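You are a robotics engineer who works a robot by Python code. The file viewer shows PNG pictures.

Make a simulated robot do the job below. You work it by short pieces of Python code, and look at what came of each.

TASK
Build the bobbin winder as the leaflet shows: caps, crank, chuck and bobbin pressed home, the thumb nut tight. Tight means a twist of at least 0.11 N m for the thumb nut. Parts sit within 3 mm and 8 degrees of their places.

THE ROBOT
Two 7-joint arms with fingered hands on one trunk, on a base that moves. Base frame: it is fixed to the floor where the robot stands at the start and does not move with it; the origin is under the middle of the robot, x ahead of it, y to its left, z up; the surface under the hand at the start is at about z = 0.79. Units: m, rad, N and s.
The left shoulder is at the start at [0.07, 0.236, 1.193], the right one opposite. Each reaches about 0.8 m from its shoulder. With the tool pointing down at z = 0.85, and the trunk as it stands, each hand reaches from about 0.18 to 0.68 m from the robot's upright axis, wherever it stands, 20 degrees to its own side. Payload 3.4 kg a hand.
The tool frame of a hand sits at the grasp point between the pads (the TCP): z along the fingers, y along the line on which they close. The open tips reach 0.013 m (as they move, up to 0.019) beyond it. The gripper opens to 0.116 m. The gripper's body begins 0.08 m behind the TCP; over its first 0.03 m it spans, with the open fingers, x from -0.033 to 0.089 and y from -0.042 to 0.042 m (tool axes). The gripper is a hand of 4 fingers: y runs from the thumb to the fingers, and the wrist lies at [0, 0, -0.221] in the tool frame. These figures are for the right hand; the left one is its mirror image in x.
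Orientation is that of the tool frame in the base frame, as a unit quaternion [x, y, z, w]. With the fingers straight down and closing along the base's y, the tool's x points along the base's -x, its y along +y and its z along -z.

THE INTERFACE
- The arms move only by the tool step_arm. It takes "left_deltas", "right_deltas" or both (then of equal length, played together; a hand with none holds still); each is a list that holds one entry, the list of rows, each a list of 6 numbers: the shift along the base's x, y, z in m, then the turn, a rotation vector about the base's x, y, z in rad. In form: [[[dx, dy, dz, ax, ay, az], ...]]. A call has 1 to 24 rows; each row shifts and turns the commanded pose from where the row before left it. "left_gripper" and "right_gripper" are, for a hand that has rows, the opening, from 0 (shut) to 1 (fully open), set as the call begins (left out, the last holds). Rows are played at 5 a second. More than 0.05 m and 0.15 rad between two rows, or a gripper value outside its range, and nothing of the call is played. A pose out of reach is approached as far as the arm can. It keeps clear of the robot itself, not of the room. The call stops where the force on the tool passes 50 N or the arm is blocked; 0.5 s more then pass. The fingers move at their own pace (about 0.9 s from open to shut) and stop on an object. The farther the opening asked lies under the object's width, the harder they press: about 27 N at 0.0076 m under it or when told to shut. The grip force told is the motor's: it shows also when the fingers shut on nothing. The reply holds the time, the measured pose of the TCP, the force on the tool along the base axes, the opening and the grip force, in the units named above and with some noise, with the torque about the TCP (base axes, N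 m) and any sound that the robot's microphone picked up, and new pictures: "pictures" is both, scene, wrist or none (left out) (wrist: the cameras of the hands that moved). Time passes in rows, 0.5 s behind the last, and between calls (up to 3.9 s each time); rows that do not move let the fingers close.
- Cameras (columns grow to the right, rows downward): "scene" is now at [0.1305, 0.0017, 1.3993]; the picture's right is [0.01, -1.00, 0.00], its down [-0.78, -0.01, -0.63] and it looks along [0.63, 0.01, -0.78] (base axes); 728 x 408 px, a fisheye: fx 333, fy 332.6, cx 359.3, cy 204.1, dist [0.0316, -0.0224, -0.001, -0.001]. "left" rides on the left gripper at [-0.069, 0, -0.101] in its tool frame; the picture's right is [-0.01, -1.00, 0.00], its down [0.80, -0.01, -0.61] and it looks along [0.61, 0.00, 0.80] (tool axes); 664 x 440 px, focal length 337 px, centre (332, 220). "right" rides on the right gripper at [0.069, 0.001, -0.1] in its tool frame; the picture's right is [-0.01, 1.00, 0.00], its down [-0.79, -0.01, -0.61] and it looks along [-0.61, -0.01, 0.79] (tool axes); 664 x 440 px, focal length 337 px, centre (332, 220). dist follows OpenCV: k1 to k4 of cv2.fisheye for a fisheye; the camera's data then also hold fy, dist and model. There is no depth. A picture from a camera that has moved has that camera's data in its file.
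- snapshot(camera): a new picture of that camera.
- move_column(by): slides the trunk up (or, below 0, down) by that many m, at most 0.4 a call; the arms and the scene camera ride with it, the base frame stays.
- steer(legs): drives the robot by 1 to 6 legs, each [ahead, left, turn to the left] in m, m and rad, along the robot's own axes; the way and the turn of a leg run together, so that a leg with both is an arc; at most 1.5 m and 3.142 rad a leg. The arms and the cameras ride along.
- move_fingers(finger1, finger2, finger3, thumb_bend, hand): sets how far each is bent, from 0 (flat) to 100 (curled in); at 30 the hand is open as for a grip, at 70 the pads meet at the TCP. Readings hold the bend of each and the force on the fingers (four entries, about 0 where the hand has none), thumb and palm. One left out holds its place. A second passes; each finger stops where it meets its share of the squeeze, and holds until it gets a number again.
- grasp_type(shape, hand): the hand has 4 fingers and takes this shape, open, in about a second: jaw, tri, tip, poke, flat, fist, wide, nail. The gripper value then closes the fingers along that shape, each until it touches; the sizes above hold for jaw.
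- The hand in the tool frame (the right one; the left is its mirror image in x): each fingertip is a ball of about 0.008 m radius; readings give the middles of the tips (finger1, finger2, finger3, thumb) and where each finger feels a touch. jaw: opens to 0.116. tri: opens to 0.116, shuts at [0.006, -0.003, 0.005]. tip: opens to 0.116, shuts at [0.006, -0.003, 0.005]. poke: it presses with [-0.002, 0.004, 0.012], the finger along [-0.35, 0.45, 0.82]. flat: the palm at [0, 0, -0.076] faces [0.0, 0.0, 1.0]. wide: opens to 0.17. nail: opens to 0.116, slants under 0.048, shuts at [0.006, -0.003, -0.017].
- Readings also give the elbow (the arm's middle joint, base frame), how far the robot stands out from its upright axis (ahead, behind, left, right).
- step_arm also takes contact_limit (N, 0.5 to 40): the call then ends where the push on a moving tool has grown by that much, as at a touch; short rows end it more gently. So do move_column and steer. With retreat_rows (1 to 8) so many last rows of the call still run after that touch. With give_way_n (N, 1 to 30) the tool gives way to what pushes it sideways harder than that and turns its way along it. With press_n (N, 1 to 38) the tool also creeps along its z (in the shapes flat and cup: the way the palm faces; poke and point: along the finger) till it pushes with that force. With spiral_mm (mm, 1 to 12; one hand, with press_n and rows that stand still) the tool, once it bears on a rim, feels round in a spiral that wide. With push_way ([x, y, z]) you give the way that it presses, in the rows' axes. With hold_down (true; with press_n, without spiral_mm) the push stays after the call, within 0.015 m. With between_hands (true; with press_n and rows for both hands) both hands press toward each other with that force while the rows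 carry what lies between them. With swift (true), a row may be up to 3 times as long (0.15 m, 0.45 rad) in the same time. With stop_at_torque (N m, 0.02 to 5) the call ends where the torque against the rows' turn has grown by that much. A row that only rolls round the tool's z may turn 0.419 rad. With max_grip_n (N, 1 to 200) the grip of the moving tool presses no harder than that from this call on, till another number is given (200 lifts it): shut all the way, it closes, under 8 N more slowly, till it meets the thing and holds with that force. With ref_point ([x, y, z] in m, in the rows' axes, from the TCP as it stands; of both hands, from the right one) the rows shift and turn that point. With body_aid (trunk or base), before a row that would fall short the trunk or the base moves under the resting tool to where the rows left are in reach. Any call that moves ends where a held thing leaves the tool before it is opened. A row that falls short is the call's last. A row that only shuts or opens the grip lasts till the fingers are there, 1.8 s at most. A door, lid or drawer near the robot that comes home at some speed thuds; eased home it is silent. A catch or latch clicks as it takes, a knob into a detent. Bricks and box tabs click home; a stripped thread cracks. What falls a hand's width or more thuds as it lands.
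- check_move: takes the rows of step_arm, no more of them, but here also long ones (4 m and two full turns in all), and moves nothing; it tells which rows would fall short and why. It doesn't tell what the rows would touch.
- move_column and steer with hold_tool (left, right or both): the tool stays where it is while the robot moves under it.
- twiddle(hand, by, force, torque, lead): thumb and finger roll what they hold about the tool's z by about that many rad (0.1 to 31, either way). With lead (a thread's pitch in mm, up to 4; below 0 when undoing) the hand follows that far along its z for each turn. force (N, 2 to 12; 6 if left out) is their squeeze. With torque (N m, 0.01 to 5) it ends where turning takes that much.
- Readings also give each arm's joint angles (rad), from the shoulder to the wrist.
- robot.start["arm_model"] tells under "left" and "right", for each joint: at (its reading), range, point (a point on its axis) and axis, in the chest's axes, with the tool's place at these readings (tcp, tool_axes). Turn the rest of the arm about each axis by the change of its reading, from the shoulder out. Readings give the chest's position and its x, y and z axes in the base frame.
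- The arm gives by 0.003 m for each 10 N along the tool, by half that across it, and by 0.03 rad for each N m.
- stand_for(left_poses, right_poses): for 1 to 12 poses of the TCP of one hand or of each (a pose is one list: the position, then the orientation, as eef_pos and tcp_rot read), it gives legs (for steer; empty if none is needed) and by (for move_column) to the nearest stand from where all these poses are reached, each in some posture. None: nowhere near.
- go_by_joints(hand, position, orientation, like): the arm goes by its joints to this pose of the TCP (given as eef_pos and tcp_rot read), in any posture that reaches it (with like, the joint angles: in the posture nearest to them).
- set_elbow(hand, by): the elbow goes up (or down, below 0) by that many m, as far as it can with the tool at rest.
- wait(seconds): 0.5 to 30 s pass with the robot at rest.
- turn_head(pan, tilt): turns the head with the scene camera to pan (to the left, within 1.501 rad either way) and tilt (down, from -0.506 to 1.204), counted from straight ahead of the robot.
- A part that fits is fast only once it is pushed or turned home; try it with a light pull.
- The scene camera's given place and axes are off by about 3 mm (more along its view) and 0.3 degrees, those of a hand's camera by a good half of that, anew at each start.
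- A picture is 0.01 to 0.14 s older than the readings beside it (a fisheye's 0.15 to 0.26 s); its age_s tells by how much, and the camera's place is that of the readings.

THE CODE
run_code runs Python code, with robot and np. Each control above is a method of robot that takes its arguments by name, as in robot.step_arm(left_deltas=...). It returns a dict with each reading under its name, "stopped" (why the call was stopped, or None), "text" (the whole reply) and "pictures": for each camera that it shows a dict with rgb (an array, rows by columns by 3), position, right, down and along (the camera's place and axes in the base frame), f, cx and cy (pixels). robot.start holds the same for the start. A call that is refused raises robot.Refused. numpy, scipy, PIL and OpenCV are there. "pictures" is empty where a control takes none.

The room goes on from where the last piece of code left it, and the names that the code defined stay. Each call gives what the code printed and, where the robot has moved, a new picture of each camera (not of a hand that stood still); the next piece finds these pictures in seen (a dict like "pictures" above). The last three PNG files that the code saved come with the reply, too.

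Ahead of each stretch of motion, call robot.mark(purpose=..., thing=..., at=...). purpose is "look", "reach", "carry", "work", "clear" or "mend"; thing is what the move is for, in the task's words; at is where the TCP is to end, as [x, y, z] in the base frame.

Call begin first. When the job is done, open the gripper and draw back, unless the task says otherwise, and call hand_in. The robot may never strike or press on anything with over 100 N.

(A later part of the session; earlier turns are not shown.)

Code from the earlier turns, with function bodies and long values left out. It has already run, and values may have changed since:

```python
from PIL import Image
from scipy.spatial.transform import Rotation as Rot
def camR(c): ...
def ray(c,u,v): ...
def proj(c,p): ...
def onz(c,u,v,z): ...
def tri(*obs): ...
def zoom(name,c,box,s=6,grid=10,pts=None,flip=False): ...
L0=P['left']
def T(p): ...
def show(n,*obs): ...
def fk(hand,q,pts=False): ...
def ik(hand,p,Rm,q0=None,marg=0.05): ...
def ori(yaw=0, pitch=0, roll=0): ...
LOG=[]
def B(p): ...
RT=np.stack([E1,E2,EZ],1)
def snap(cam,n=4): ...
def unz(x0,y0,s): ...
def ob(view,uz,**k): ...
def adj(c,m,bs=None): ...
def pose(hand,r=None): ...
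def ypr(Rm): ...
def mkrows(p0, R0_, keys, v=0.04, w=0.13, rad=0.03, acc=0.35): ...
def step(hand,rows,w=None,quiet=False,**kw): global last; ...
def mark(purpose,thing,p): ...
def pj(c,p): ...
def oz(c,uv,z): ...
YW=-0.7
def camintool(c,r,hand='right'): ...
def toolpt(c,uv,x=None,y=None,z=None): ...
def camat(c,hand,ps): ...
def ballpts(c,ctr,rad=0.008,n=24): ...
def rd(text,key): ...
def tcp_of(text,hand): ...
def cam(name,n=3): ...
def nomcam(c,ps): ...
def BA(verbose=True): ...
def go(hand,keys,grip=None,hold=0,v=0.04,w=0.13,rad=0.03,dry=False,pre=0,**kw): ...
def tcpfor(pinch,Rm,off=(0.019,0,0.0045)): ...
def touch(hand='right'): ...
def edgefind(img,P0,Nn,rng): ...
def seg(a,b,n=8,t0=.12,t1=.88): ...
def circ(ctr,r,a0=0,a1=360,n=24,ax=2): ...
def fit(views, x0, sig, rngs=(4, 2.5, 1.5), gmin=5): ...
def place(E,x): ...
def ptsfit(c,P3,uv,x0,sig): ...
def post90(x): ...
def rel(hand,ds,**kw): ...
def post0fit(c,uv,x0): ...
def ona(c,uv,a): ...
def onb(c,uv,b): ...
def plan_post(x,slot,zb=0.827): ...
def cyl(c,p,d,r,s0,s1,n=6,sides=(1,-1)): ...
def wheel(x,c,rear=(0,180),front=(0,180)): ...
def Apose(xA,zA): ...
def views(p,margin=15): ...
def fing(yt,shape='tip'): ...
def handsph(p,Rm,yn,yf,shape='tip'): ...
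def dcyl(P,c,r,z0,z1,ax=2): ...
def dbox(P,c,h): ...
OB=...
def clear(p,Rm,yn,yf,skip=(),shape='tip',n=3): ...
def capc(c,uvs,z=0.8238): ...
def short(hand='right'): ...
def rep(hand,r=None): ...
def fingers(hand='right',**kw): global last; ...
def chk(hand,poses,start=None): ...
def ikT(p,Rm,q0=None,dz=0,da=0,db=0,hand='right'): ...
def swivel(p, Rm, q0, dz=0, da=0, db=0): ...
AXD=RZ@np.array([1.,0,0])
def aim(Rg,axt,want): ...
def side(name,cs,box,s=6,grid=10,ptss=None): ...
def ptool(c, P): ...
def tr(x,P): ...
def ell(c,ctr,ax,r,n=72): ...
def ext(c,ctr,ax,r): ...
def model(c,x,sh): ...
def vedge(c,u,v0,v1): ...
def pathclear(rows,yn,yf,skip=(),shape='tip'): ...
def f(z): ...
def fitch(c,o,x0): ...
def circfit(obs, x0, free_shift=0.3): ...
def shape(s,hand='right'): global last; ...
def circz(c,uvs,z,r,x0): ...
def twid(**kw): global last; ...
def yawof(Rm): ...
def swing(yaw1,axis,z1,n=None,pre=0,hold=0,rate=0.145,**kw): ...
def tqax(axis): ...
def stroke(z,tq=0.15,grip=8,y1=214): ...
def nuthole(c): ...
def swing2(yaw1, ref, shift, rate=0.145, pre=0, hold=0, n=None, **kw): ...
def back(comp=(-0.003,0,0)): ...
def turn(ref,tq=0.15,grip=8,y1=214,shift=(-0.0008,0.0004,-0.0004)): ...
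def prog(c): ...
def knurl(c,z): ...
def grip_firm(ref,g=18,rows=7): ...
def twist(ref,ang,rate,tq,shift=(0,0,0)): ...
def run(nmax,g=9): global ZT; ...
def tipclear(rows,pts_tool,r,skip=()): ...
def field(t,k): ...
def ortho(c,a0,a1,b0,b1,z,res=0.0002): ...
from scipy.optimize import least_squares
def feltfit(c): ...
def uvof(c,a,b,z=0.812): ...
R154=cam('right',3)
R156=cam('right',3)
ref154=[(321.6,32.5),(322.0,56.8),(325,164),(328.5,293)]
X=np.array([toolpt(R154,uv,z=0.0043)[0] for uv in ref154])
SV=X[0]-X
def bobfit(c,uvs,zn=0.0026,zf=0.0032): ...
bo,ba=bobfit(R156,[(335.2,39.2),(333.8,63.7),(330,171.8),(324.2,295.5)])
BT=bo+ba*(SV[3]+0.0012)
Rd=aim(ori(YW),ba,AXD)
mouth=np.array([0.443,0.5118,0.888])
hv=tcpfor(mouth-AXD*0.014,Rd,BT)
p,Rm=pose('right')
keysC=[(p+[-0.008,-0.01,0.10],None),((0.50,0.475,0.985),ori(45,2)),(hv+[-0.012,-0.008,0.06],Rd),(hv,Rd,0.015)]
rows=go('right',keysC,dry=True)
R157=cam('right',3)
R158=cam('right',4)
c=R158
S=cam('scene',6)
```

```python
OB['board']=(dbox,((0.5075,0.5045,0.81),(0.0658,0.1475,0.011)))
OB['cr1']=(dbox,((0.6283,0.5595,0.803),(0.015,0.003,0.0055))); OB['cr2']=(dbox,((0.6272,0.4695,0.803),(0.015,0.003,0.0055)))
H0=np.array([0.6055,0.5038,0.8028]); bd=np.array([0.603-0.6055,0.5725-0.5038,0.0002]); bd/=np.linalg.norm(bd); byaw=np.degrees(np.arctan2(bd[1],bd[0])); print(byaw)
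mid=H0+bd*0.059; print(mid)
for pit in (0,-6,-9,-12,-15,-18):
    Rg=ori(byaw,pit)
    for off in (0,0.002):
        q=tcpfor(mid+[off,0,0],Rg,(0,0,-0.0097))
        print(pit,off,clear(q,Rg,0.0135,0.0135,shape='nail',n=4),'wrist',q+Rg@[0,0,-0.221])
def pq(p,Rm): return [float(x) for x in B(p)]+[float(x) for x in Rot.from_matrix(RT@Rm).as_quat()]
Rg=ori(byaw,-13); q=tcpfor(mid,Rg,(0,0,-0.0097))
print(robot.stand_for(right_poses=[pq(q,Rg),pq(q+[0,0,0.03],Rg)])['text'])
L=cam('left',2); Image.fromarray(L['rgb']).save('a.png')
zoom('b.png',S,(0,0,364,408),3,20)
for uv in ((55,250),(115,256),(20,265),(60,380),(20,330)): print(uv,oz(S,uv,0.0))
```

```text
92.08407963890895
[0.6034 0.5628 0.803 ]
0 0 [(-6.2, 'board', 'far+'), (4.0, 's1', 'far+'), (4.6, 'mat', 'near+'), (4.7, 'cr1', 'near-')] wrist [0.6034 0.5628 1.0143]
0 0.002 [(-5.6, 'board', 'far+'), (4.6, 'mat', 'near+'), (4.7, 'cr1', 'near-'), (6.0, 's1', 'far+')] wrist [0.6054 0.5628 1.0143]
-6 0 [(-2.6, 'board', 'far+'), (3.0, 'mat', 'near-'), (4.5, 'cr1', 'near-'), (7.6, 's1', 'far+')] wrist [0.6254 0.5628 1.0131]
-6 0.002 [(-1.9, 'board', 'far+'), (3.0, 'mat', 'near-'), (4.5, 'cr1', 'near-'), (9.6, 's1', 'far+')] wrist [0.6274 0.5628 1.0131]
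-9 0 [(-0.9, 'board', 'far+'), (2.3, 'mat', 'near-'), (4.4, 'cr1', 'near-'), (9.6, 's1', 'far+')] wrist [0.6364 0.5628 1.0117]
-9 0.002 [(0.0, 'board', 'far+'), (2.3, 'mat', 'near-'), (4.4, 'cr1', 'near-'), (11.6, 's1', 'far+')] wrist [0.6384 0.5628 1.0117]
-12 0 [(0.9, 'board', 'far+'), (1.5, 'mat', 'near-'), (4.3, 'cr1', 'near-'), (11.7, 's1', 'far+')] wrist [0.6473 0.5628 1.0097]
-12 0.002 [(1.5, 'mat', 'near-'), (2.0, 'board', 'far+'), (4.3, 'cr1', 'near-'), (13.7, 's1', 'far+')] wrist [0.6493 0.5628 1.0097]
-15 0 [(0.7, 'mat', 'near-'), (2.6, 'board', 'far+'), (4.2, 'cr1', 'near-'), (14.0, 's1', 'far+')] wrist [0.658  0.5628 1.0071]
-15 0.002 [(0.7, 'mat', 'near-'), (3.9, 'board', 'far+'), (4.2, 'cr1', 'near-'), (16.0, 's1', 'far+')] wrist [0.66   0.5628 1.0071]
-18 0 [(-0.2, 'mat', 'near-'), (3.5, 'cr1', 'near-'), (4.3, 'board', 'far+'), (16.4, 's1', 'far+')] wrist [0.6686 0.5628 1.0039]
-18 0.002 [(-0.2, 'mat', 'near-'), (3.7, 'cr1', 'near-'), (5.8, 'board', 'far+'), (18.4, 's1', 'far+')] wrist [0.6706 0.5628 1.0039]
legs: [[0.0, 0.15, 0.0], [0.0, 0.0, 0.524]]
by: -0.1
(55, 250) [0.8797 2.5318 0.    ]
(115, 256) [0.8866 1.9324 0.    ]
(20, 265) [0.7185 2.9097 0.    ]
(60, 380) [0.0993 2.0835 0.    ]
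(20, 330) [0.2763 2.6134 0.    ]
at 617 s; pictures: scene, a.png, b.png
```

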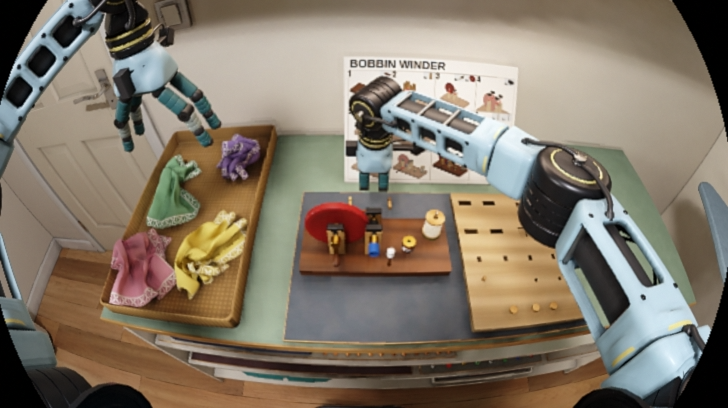

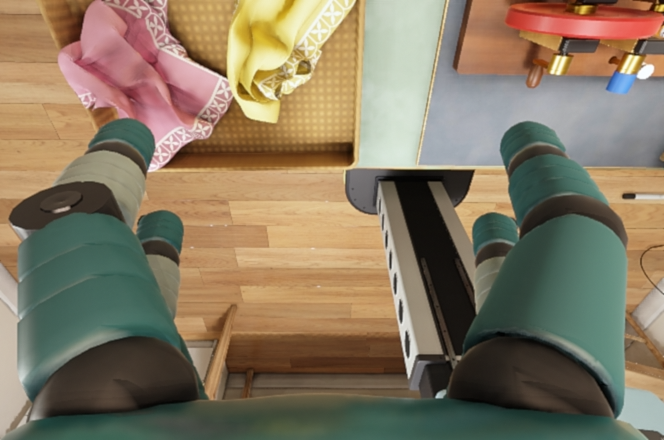

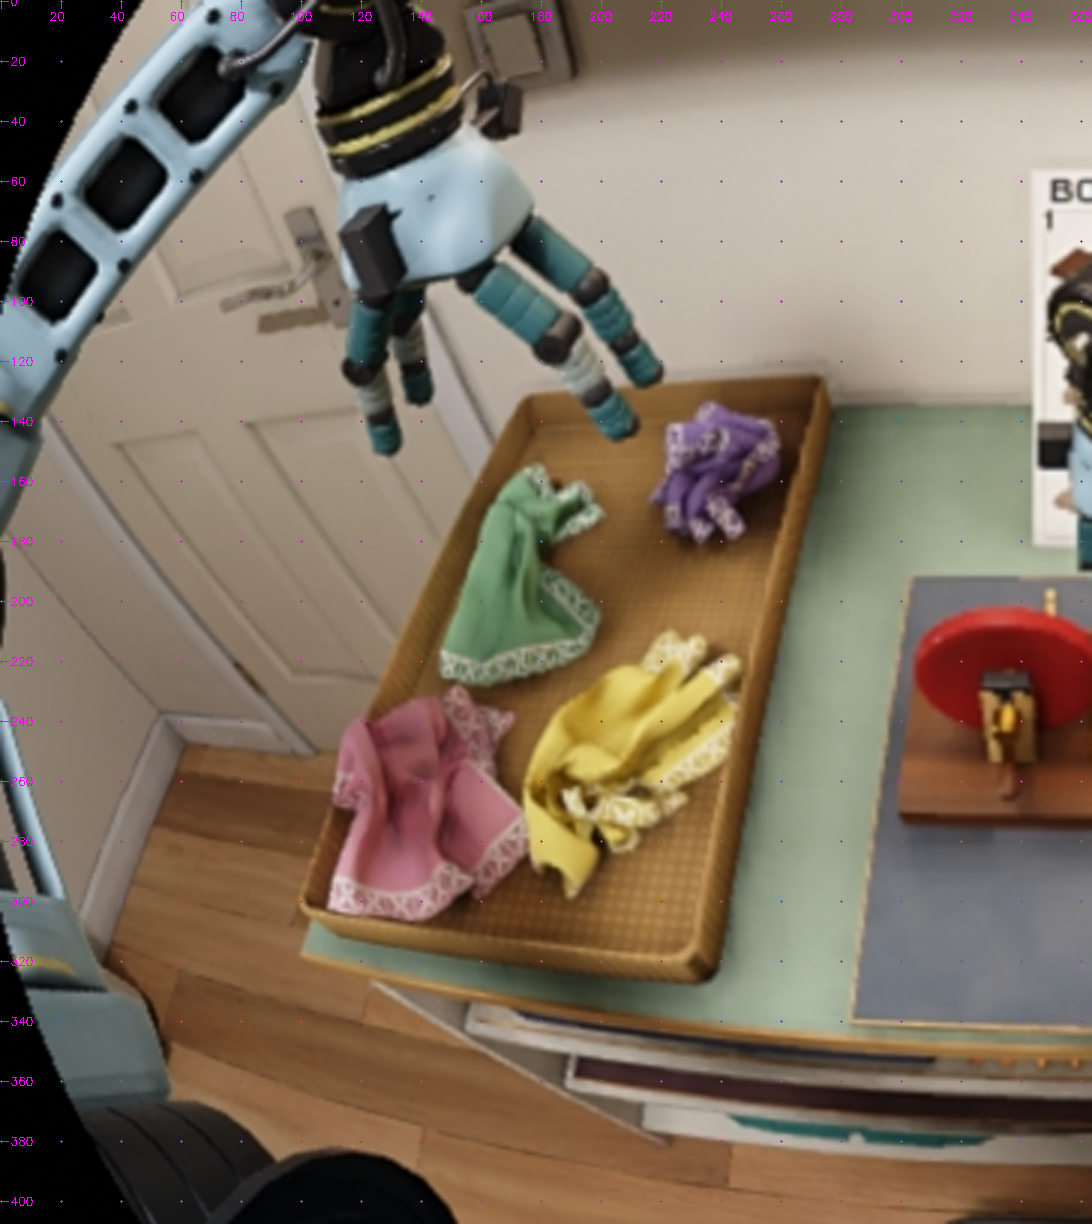

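```python
print([(j['range']) for j in robot.start['arm_model']['right']['joints']] if 'joints' in robot.start['arm_model']['right'] else robot.start['arm_model']['right'])
Rg=ori(byaw,-14); q=tcpfor(mid,Rg,(0,0,-0.0097))
Ri=ori(YW); qi=np.array([0.37,0.512,0.878])
for dl,dz,th in ((0.2,-0.1,0),(0.26,-0.1,0),(0.26,-0.15,0),(0.26,-0.05,0),(0.15,-0.1,10),(0.15,-0.05,15),(0.15,0,20),(0.2,-0.1,8)):
    c0=np.array([0.015,0.535,0]); Rz=Rot.from_euler('z',-th,degrees=True).as_matrix()
    f=lambda p: c0+Rz@(np.array(p)-c0-[0,dl,dz])
    print('shift',dl,dz,th); chk('right',[(f(q+[0,0,0.06]),Rz@Rg),(f(q+[0.006,0,0]),Rz@Rg),(f(q+[-0.05,0,0.15]),Rz@ori(70)),(f(qi+[0,0,0.08]),Rz@Ri),(f(qi),Rz@Ri),(f(qi+[0.05,0,0]),Rz@Ri)])
for uv in ((222,380),(360,388),(450,385)): print(uv,oz(S,uv,0.0),oz(S,uv,0.1))
zoom('a.png',L0,(320,60,520,260),5,20)
```

```text
{'at': [1.87204, 0.44384, -1.65876, 1.22958, -1.32977, 1.69995, 2.36021], 'range': [[-1.15192, 2.96706], [-0.40143, 2.56563], [-2.56563, 2.56563], [0.03491, 2.51327], [-2.86234, 2.86234], [-2.00713, 2.00713], [-3.00197, 3.00197]], 'point': [[0.0663, -0.1699, 0.0002], [0.0663, -0.2368, 0.0002], [0.137, -0.2721, 0.0223], [0.3144, -0.3285, 0.0754], [0.4012, -0.2804, 0.0952], [0.5453, -0.1351, 0.1226], [0.5455, -0.1351, 0.0676]], 'axis': [[0.0, -1.0, -0.0006], [0.2996, 0.0006, -0.954], [0.8616, -0.4296, 0.2704], [-0.2625, 0.0788, 0.9617], [0.6978, 0.7039, 0.1328], [-0.7099, 0.7043, -0.0032], [0.0051, 0.0006, -1.0]], 'slides': [False, False, False, False, False, False, False], 'tcp': [0.5464, -0.135, -0.0989], 'tool_axes': [[-1.0, 0.0001, -0.0051], [0.0, 1.0, 0.0006], [0.0051, 0.0006, -1.0]]}
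shift 0.2 -0.1 0
every row is in reach
shift 0.26 -0.1 0
every row is in reach
shift 0.26 -0.15 0
every row is in reach
shift 0.26 -0.05 0
right hand would fall short: row 2 (row 2: the arm is stretched; short by 0.015 m and 0.0 rad; another posture of the arm reaches the last pose; with body_aid the robot looks for a place from which the rows are in reach)
shift 0.15 -0.1 10
every row is in reach
shift 0.15 -0.05 15
right hand would fall short: row 4, 5 (row 4: joint 4 at its end (1 is at the shoulder); short by 0.005 m and 0.017 rad; another posture of the arm reaches the last pose; with body_aid the robot looks for a place from which the rows are in reach)
shift 0.15 0 20
right hand would fall short: row 4, 5 (row 4: joint 4 at its end (1 is at the shoulder); short by 0.028 m and 0.175 rad; another posture of the arm reaches the last pose; with body_aid the robot looks for a place from which the rows are in reach)
shift 0.2 -0.1 8
every row is in reach
(222, 380) [0.3203 1.1138 0.    ] [0.3079 1.0724 0.1   ]
(360, 388) [0.3277 0.5349 0.    ] [0.3148 0.5351 0.1   ]
(450, 385) [0.324  0.1685 0.    ] [0.3114 0.1949 0.1   ]
at 617 s; pictures: scene, a.png
```

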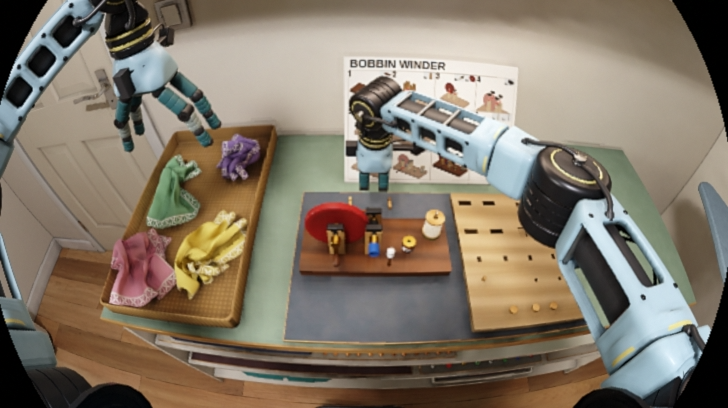

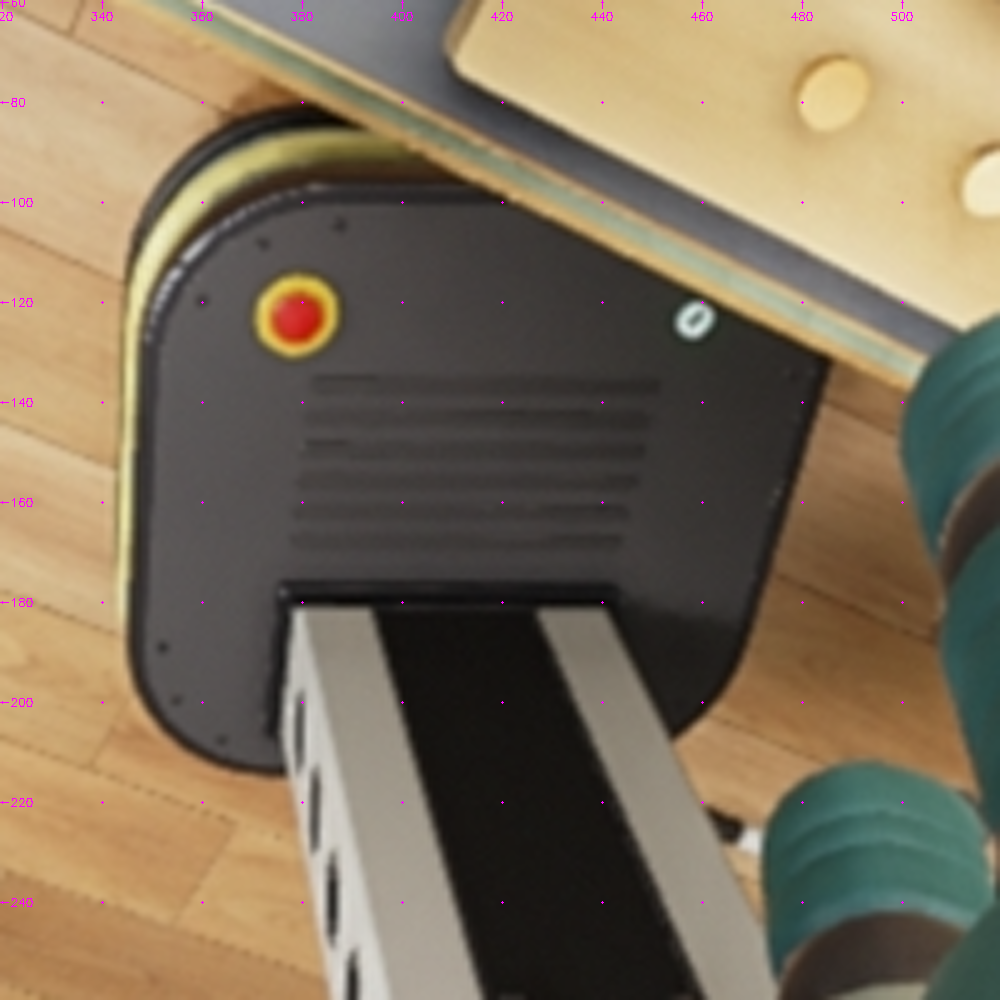

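```python
for uv in ((420,82),(372,83),(350,103),(344.5,125),(345,185),(375,214)): print(uv,np.round(onz(L0,uv[0],uv[1],0.12),3),np.round(onz(L0,uv[0],uv[1],0.2),3))
for dl,dz,th in ((0.2,-0.1,0),(0.26,-0.12,0),(0.2,-0.1,6),(0.2,-0.08,10),(0.15,-0.1,10),(0.17,-0.08,12)):
    c0=np.array([0.015,0.535,0]); Rz=Rot.from_euler('z',-th,degrees=True).as_matrix()
    f=lambda p: c0+Rz@(np.array(p)-c0-[0,dl,dz]); g=lambda p: c0+Rz.T@(np.array(p)-c0)+[0,dl,dz]
    qq,e,er,el=ikT(f(q),Rz@Rg); el=g(el); wr=q+Rg@[0,0,-0.221]
    pts=np.array([np.r_[el+(wr-el)*t,0.05] for t in np.linspace(0,1,20)])
    cl=min(float((fn(pts,*a)-0.05).min()) for k,(fn,a) in OB.items())
    q2=ikT(f(qi),Rz@Ri)
    print(dl,dz,th,np.round(qq,2),e,el.round(3),'forearm clear',round(cl,3),'| insert',np.round(q2[0],2),q2[1])
```

```text
(420, 82) [ 0.227 -0.016  0.12 ] [0.249 0.005 0.2  ]
(372, 83) [0.223 0.137 0.12 ] [0.244 0.147 0.2  ]
(350, 103) [0.158 0.205 0.12 ] [0.185 0.209 0.2  ]
(344.5, 125) [0.083 0.22  0.12 ] [0.115 0.224 0.2  ]
(345, 185) [-0.158  0.21   0.12 ] [-0.109  0.215  0.2  ]
(375, 214) [-0.297  0.082  0.12 ] [-0.238  0.095  0.2  ]
0.2 -0.1 0 [ 1.41  0.1  -1.47  0.42 -1.64  1.69  0.27] 0.0 [0.359 0.499 1.048] forearm clear 0.036 | insert [ 1.51  1.21 -1.47  2.33 -1.56  1.62  2.69] 0.0
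0.26 -0.12 0 [ 1.44  0.28 -1.48  0.56 -1.62  1.73  0.23] 0.0 [0.356 0.51  1.036] forearm clear 0.029 | insert [ 1.54  1.41 -1.43  2.3  -1.5   1.66  2.47] 0.0
0.2 -0.1 6 [ 1.39  0.43 -1.49  0.82 -1.58  1.68  0.45] 0.0 [0.375 0.446 1.045] forearm clear 0.044 | insert [ 1.5   1.4  -1.46  2.42 -1.55  1.61  2.7 ] 0.0
0.2 -0.08 10 [ 1.35  0.58 -1.5   0.95 -1.57  1.63  0.5 ] 0.0 [0.383 0.432 1.058] forearm clear 0.052 | insert [ 1.01  1.52 -1.05  2.46 -1.61  1.57  2.68] 0.002
0.15 -0.1 10 [ 1.38  0.47 -1.49  0.92 -1.56  1.67  0.58] 0.0 [0.392 0.411 1.044] forearm clear 0.052 | insert [ 1.45  1.32 -1.41  2.46 -1.55  1.62  2.89] 0.0001
0.17 -0.08 12 [ 1.35  0.58 -1.5   0.99 -1.56  1.62  0.57] 0.0 [0.393 0.413 1.057] forearm clear 0.056 | insert [ 0.88  1.43 -0.91  2.46 -1.62  1.64  2.79] 0.0049
at 617 s; pictures: none, as the robot has not moved
```

```python
Rg=ori(byaw,-14); qg=tcpfor(mid,Rg,(0,0,-0.0097))
mark('mend','bobbin',qg)
go('right',[((0.61,0.54,0.95),ori(byaw,4))],grip=0.116)
last=robot.steer(legs=[[0.01,0.2,0.105]],hold_tool='right'); LOG.append(last['text']); rep('right')
print(field(last['text'],'robot x, y, heading'),field(last['text'],'stands out'))
```

```text
t=618.4 right p=[0.609  0.5404 0.9507] ypr=[91.9  4.1  0.1] F=[ 0.7 -0.1  0.1] Tq=[-0.03 -0.04 -0.01] w=0.1161 g=0.0 ff=[0.1, 0.0, 0.0, 0.1, 0.0, 0.0] stop= []
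t=622.9 right p=[0.6089 0.5344 0.951 ] ypr=[91.7  4.4  0.2] F=[ 0.2 -0.5  0.1] Tq=[-0.02  0.03  0.01] w=0.1161 g=0.0 ff=[0.0, 0.0, 0.1, 0.0, 0.0, 0.1] stop= []
[0.3096, 0.6652, -0.312] [0.646, 0.263, 0.515, 0.472]
at 623 s; pictures: scene, right, left
```

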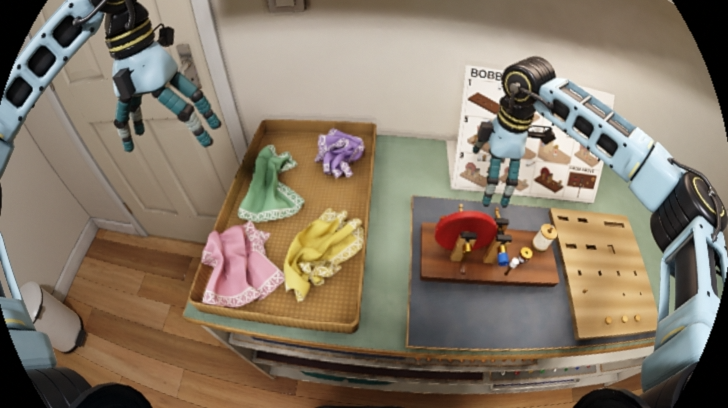

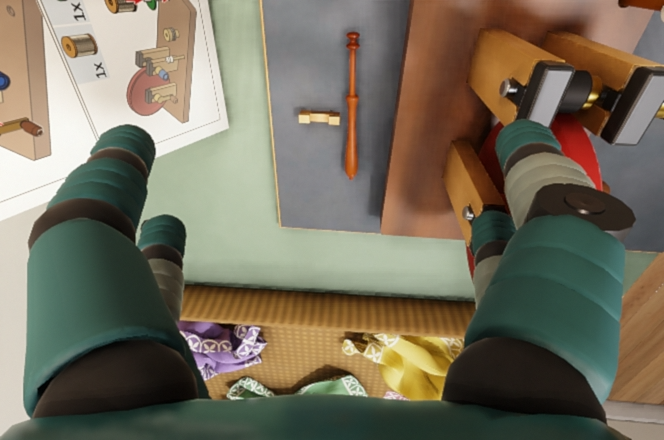

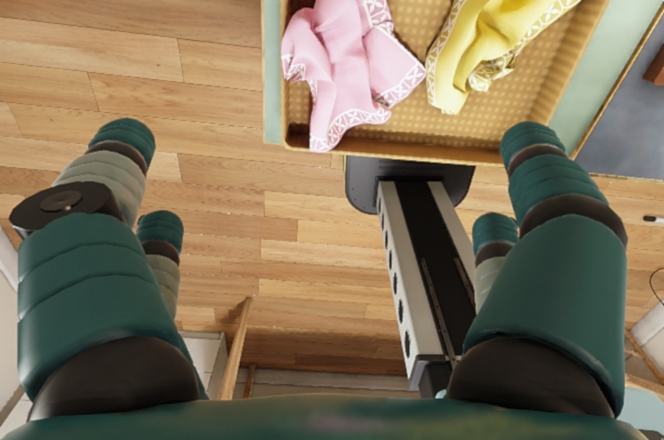

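```python
last=robot.move_column(by=-0.1,hold_tool='right'); LOG.append(last['text']); rep('right')
shape('nail')
R159=cam('right',4); c=R159
print(field(last['text'],'chest position'),T(last['chest position']))
Image.fromarray(ortho(c,0.56,0.66,0.49,0.63,0.803,res=0.0001)).save('a.png')
```

```text
t=624.9 right p=[0.6094 0.5333 0.9511] ypr=[91.7  4.3  0.3] F=[ 0.5 -0.4 -0.9] Tq=[-0.01  0.06  0.03] w=0.1161 g=0.1 ff=[0.0, 0.0, 0.1, 0.0, 0.0, 0.0] stop= []
t=625.8 right p=[0.6098 0.5336 0.9498] ypr=[91.7  4.4  0.2] F=[0.4 0.2 0. ] Tq=[0.04 0.04 0.01] w=0.1161 g=0.1 ff=[0.0, 0.1, 0.0, 0.1, 0.0, 0.0] stop= []
[0.3086, 0.6648, 1.0901] [0.0243 0.7325 1.0901]
at 626 s; pictures: scene, left, a.png
```

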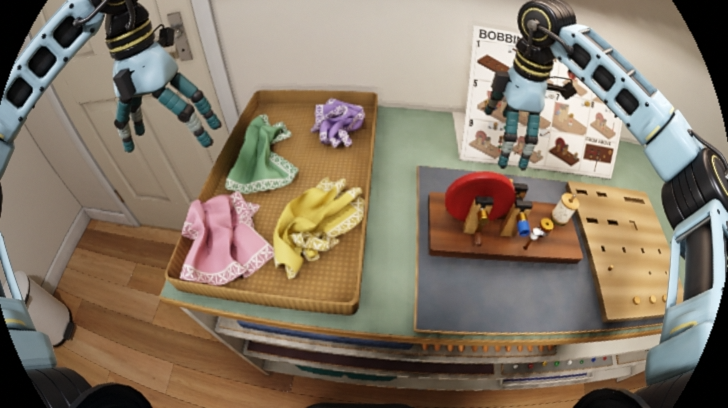

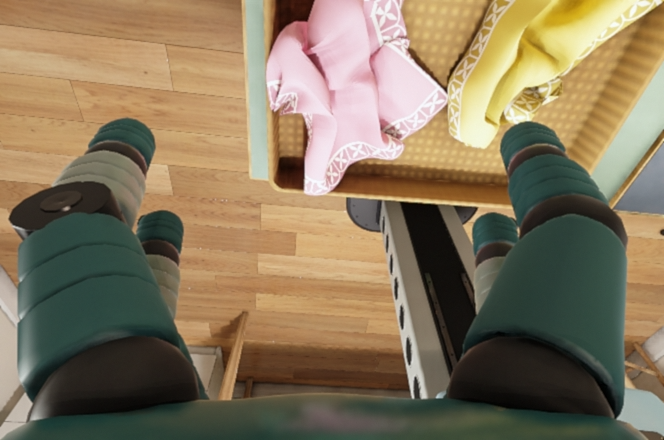

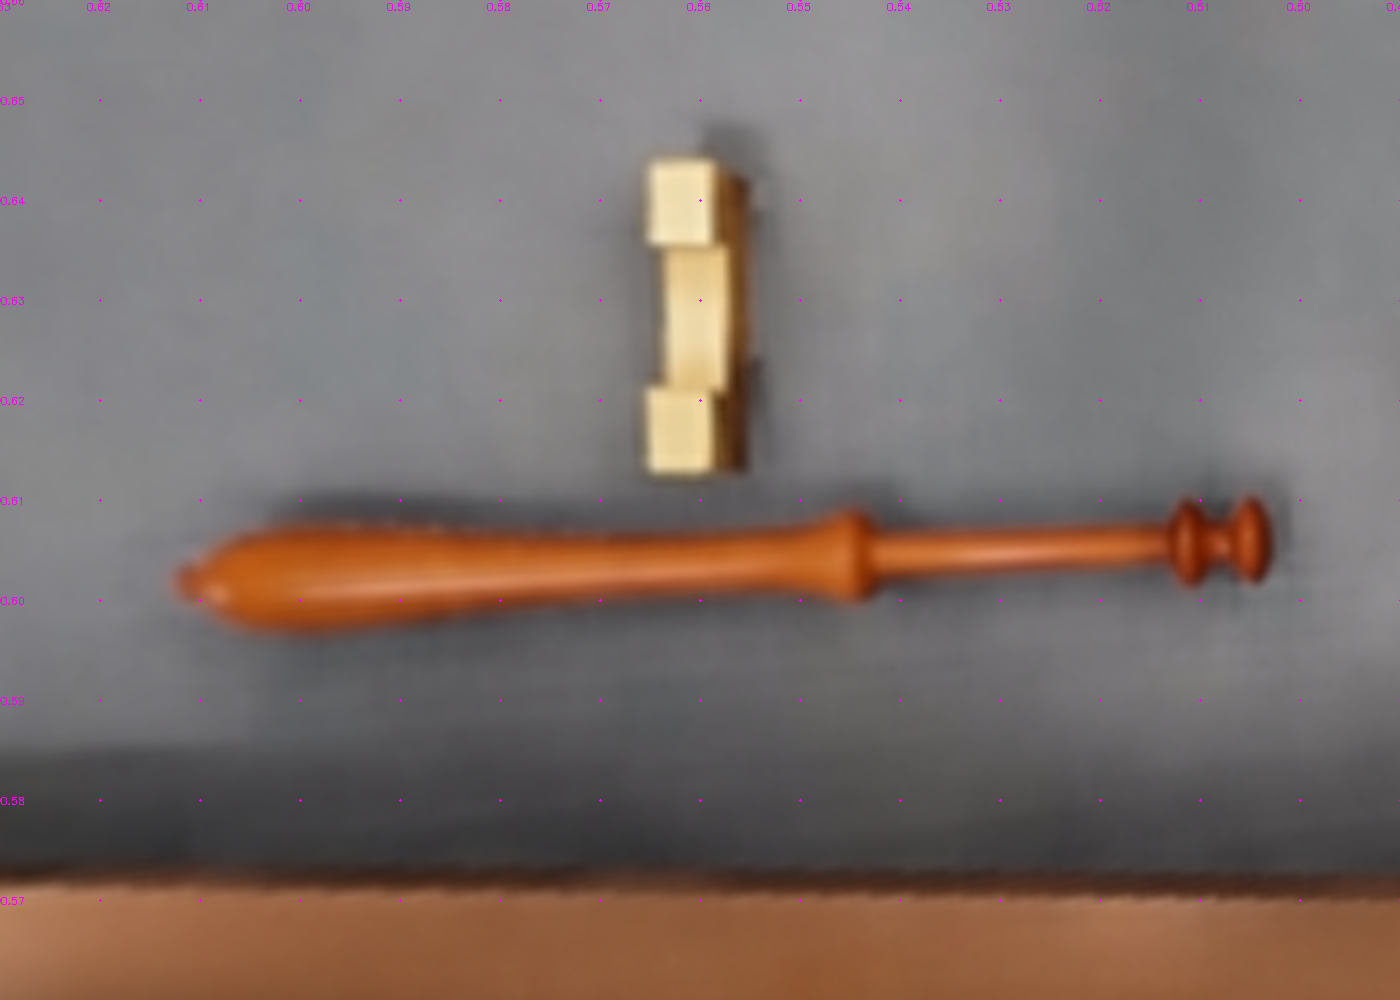

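```python
byaw=92.26; mid=np.array([0.6037,0.5636,0.803])
Rg=ori(byaw,-14); qg=tcpfor(mid+[0.0012,0,0],Rg,(0,0,-0.0097)); print(qg,clear(qg,Rg,0.0138,0.0138,shape='nail',n=4))
hov=qg+[0.001,0,0.02]
keysD=[(hov+[0.004,-0.005,0.075],ori(byaw,-8)),(hov,Rg,0.015)]
rows=go('right',keysD,dry=True); pathclear(rows[:5],0.032,0.032,shape='nail'); pathclear(rows,0.014,0.014,shape='nail')
chk('right',[(hov,Rg),(qg+[0.004,0,-0.004],Rg)])
```

```text
[0.6026 0.5636 0.7936] [(0.9, 'mat', 'near-'), (2.9, 'board', 'far+'), (3.3, 'cr1', 'near-'), (14.5, 's1', 'far+')]
9 every row is in reach
right fingertips at the last pose, as now bent (base frame): [[0.709, 0.29, 0.824], [0.722, 0.325, 0.824], [0.842, 0.28, 0.793], [0.828, 0.244, 0.792]]
[(2.4, 's1', 'far+', 4), (15.4, 'wheel', 'far+', 2)]
[(12.9, 'waxle', 'far+', 6), (13.6, 'cr1', 'near-', 8), (14.5, 's1', 'far+', 5), (30.4, 'wheel', 'far+', 2)]
every row is in reach
at 626 s; pictures: scene
```

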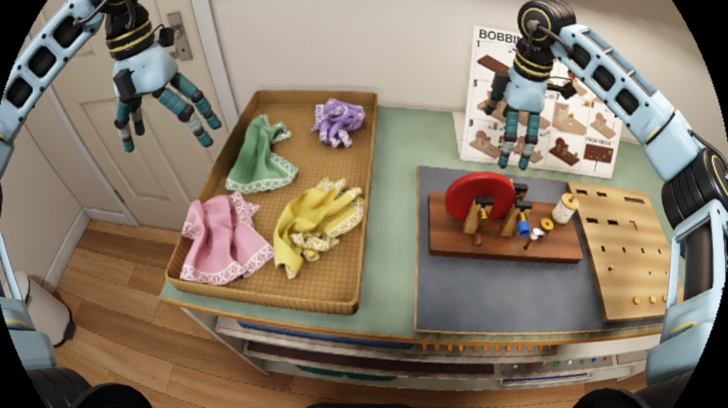

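```python
keysD=[(hov+[0.007,-0.005,0.085],ori(byaw,-9),0.013),(hov,Rg,0.02)]
rows,_,_=mkrows(*pose('right'),keysD); print(len(rows)); pathclear(rows[:5],0.032,0.032,shape='nail')
go('right',keysD,grip=0.012); touch()
R160=cam('right',4); c=R160
Image.fromarray(ortho(c,0.56,0.66,0.49,0.63,0.803,res=0.0001)).save('a.png')
```

```text
10
[(19.9, 'wheel', 'far+', 4)]
t=629.0 right p=[0.6039 0.5662 0.8129] ypr=[ 92.1 -14.1   0.1] F=[-0.9 -0.1  0.4] Tq=[ 0.01  0.02 -0.01] w=0.0114 g=0.1 ff=[0.0, 0.0, 0.1, 0.0, 0.0, 0.1] stop= []
[[0.0185, 0.0147, -0.0174], [-0.0188, 0.0136, -0.0172], [-0.0189, -0.014, -0.0177], [0.0191, -0.0143, -0.017]] []
at 629 s; pictures: scene, right, a.png
```

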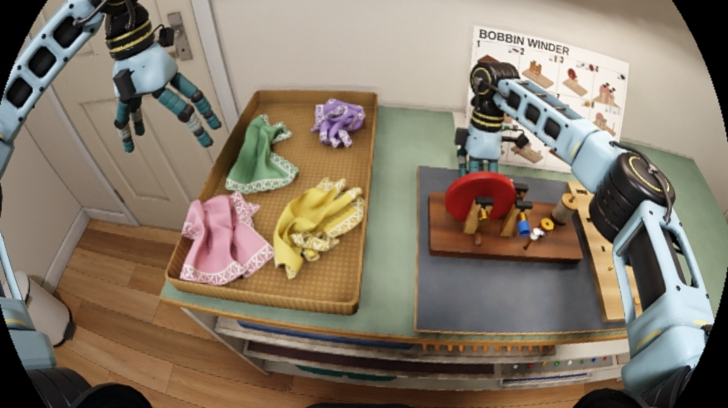

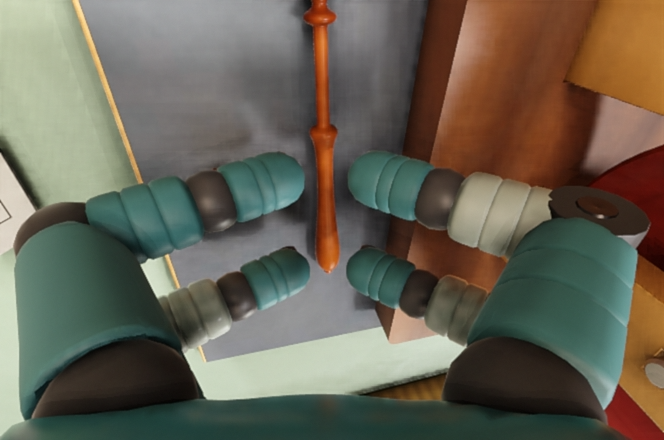

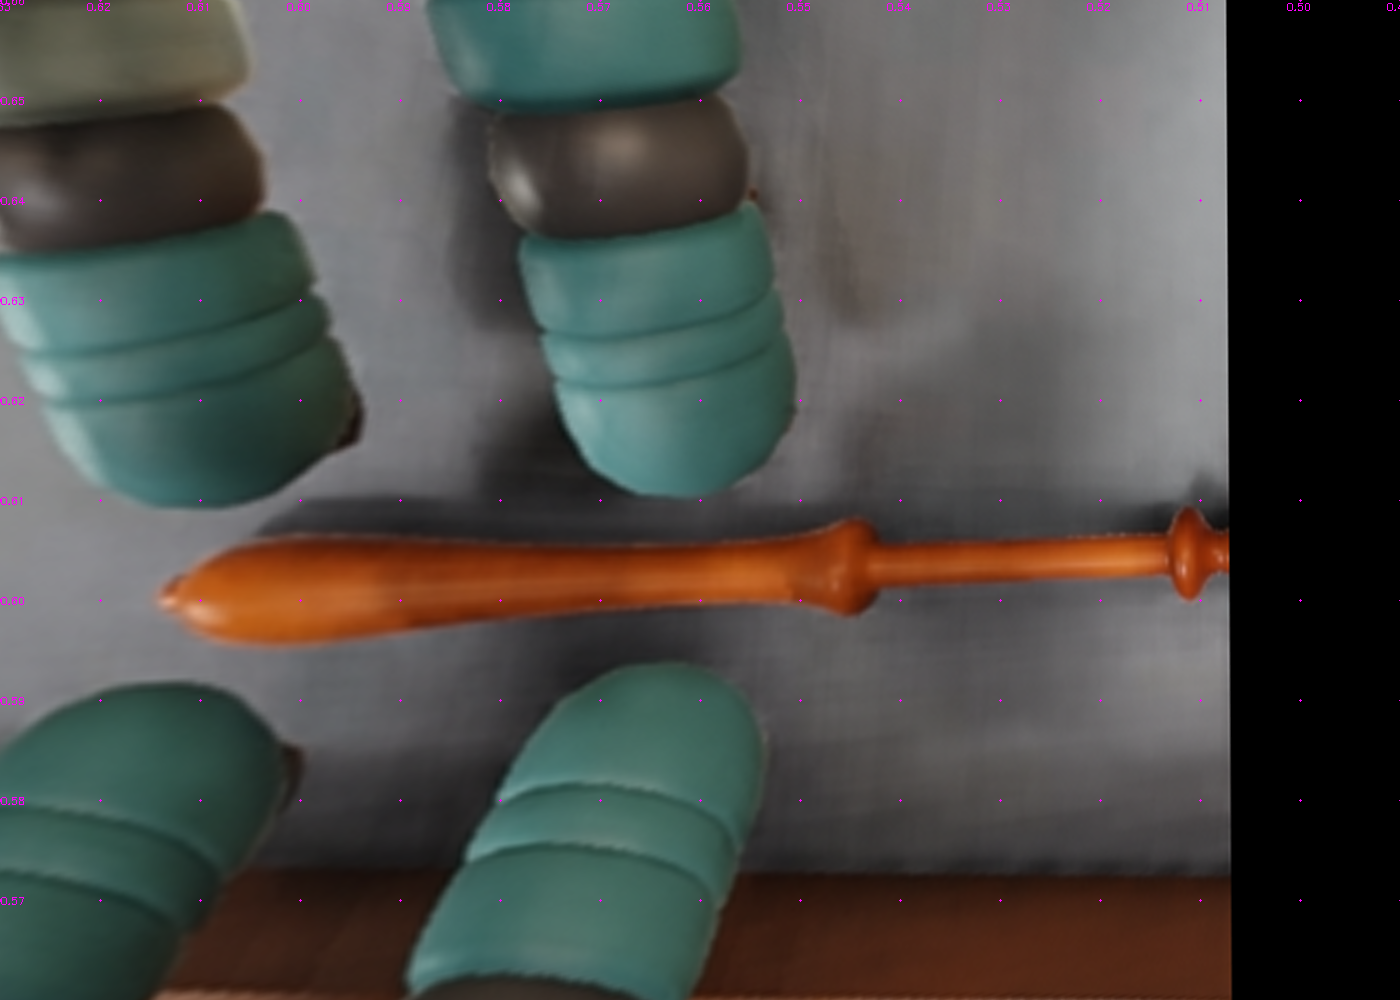

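```python
p,Rm=R160['tcp']
tg=tcpfor((0.6036,0.5637,0.803),Rm,(0,0,-0.0097)); d=tg-p; print(d)
rel('right',[[d[0]*.4,d[1]*.4,-0.004],[d[0]*.35,d[1]*.35,-0.004],[0,0,-0.003]],contact_limit=2); touch()
R161=cam('right',4); c=R161
Image.fromarray(ortho(c,0.56,0.66,0.49,0.63,0.803,res=0.0001)).save('a.png')
print(c['tcp'][0]+c['tcp'][1]@[0,0,-0.0097])
```

```text
[-0.0026 -0.0024 -0.0193]
t=630.0 right p=[0.6009 0.5629 0.8025] ypr=[ 92.1 -14.1   0.1] F=[-0.4  0.5  0.1] Tq=[ 0.02 -0.03  0.  ] w=0.0114 g=0.1 ff=[0.0, 0.1, 0.0, 0.0, 0.0, 0.0] stop= []
[[0.0185, 0.0147, -0.0174], [-0.0188, 0.0136, -0.0172], [-0.0189, -0.014, -0.0177], [0.0191, -0.0143, -0.017]] []
[0.6033 0.5629 0.8119]
at 630 s; pictures: scene, right, a.png
```

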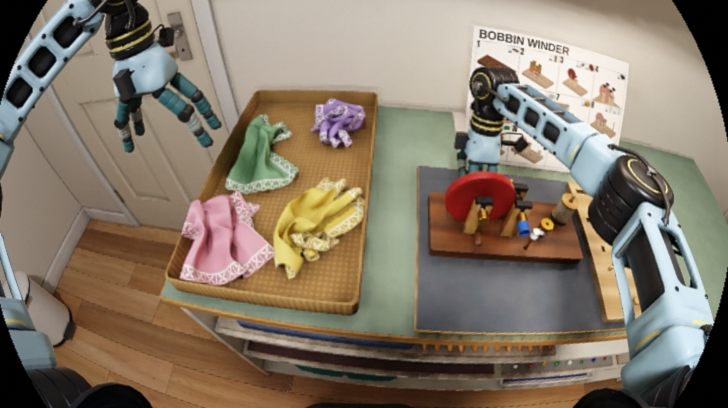

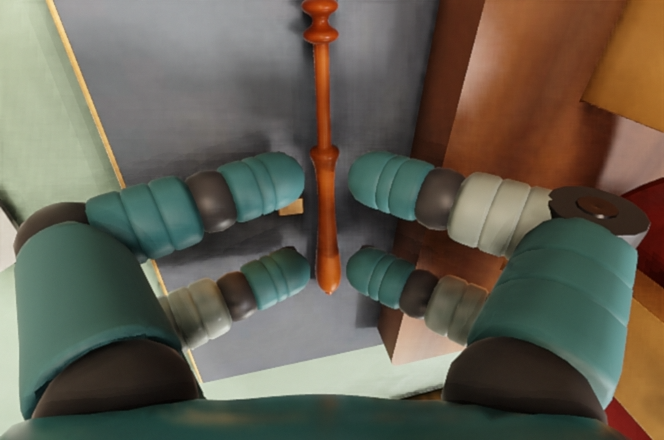

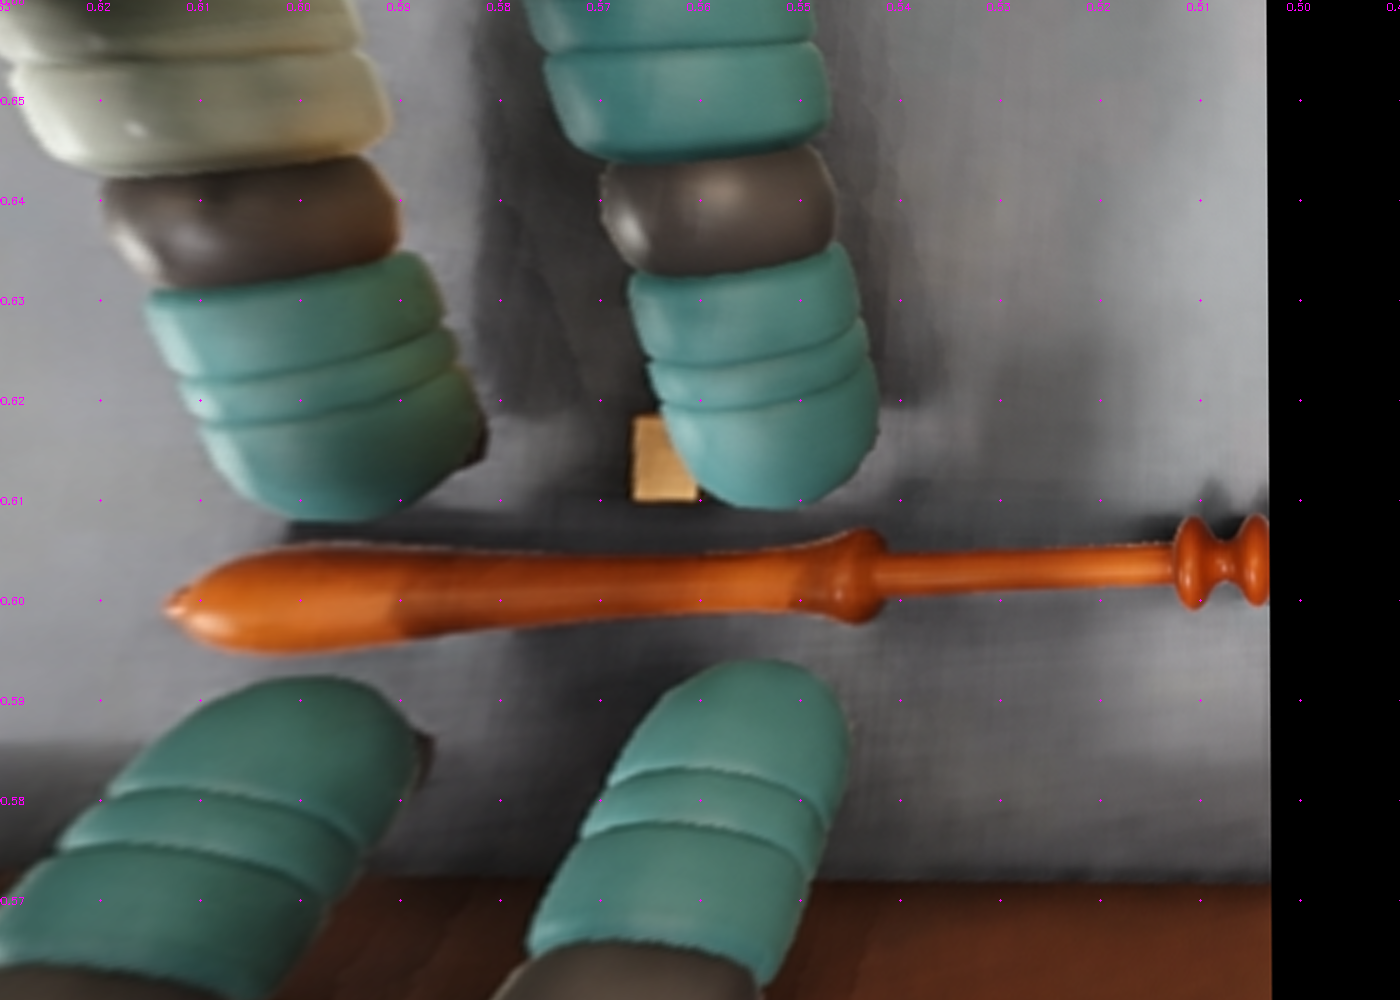

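```python
rel('right',[[-0.0003,0,-0.002],[0,0,-0.002]]+[[0,0,-0.0013]]*7,contact_limit=2); touch()
R162=cam('right',4); c=R162
zoom('a.png',c,(250,0,410,330),4,10)
```

```text
t=632.1 right p=[0.6013 0.5629 0.7938] ypr=[ 92.1 -14.1   0.1] F=[-0.2  0.7 -0.7] Tq=[-0.01 -0.   -0.01] w=0.0124 g=0.1 ff=[0.0, 0.1, 0.0, 0.0, 0.0, 0.0] stop=stopped in row 8 (right hand): the force on the tool changed by as much as was asked; the  []
[[0.0185, 0.0147, -0.0174], [-0.0188, 0.0136, -0.0172], [-0.0189, -0.014, -0.0177], [0.0191, -0.0143, -0.017]] []
at 632 s; pictures: scene, right, a.png
```

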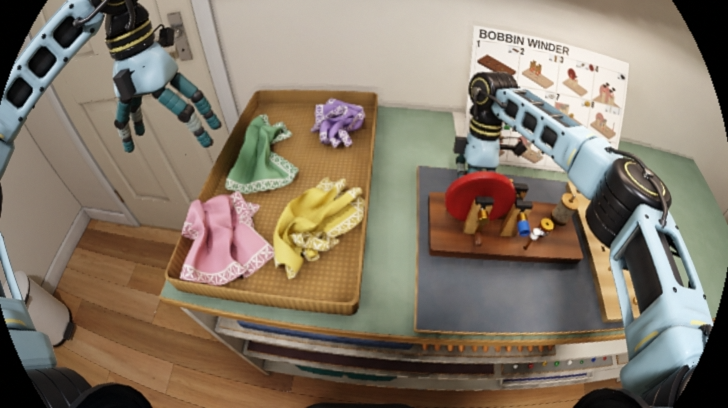

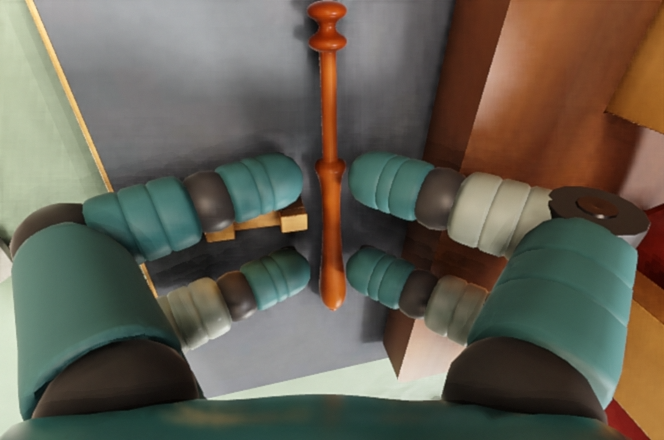

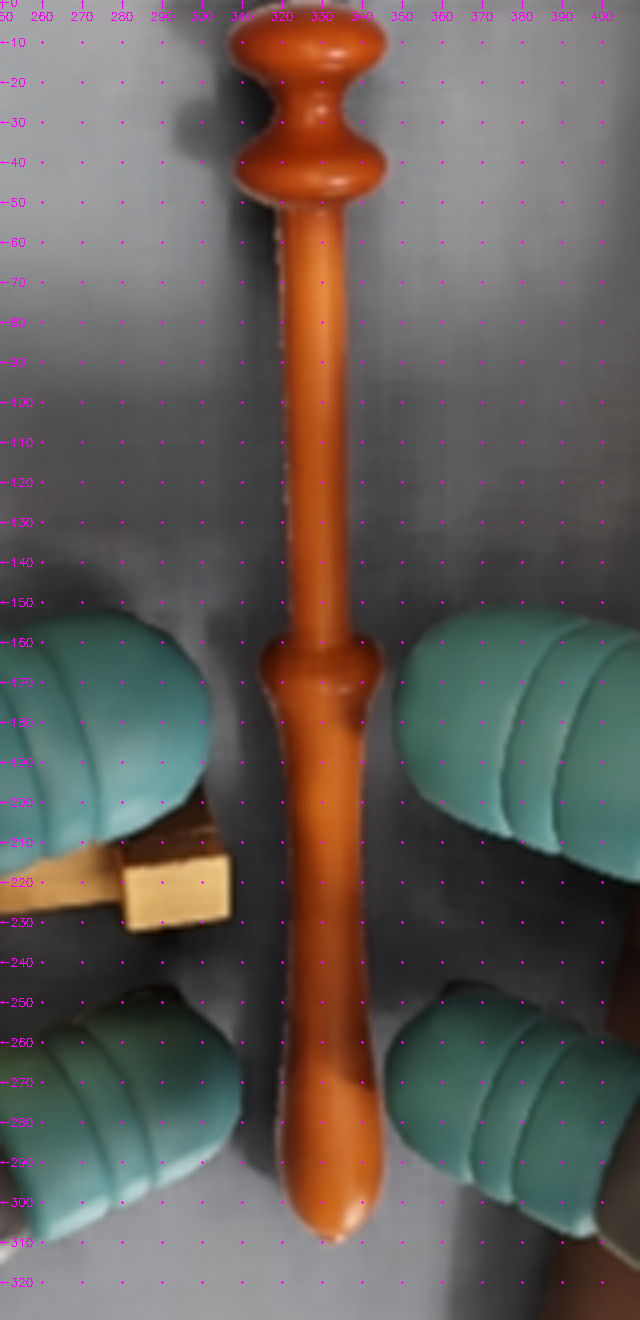

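```python
c=R162
for z in (-0.013,-0.0115,-0.010,-0.0085):
    P_=[toolpt(c,uv,z=z) for uv in ((326.3,10.5),(327,41.5),(329.8,165.5),(332.3,307.5))]
    print(z,np.round([P_[0][0]-q[0] for q in P_],4),P_[2],P_[3])
print(SV)
```

```text
-0.013 [0.     0.0061 0.038  0.102 ] [ 0.0208  0.0013 -0.013 ] [-0.0432  0.0012 -0.013 ]
-0.0115 [0.     0.0062 0.0386 0.1037] [ 0.02    0.0012 -0.0115] [-0.0451  0.0012 -0.0115]
-0.01 [0.     0.0063 0.0393 0.1055] [ 0.0191  0.0012 -0.01  ] [-0.047   0.0011 -0.01  ]
-0.0085 [0.     0.0064 0.04   0.1073] [ 0.0183  0.0012 -0.0085] [-0.049   0.0011 -0.0085]
[0.     0.0061 0.0399 0.1067]
at 632 s; pictures: none, as the robot has not moved
```

```python
rel('right',[[-0.0002,0,-0.0004]]*3+[[0,0,0]]*5,w=0,max_grip_n=5); touch()
R163=cam('right',4)
side('a.png',[R162,R163],(270,0,390,330),4)
```

```text
t=634.0 right p=[0.6012 0.5632 0.7936] ypr=[ 92.1 -14.    0. ] F=[ 0.4 -0.7  4.2] Tq=[-0.03  0.02 -0.02] w=0.0013 g=4.8 ff=[4.1, 3.5, 3.5, 0.1, 4.0, 0.0] stop= []
[[0.0195, 0.008, -0.0181], [-0.0193, 0.008, -0.0177], [-0.0186, -0.0078, -0.0181], [0.019, -0.0083, -0.018]] ['right_touch: [[0.0186, 0.0038, -0.0134], [-0.0202, 0.0044, -0.0111], [-0.0217, -0.0034, -0.011], [0.0189, -0.004, -0.0115]]']
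at 634 s; pictures: scene, right, a.png
```

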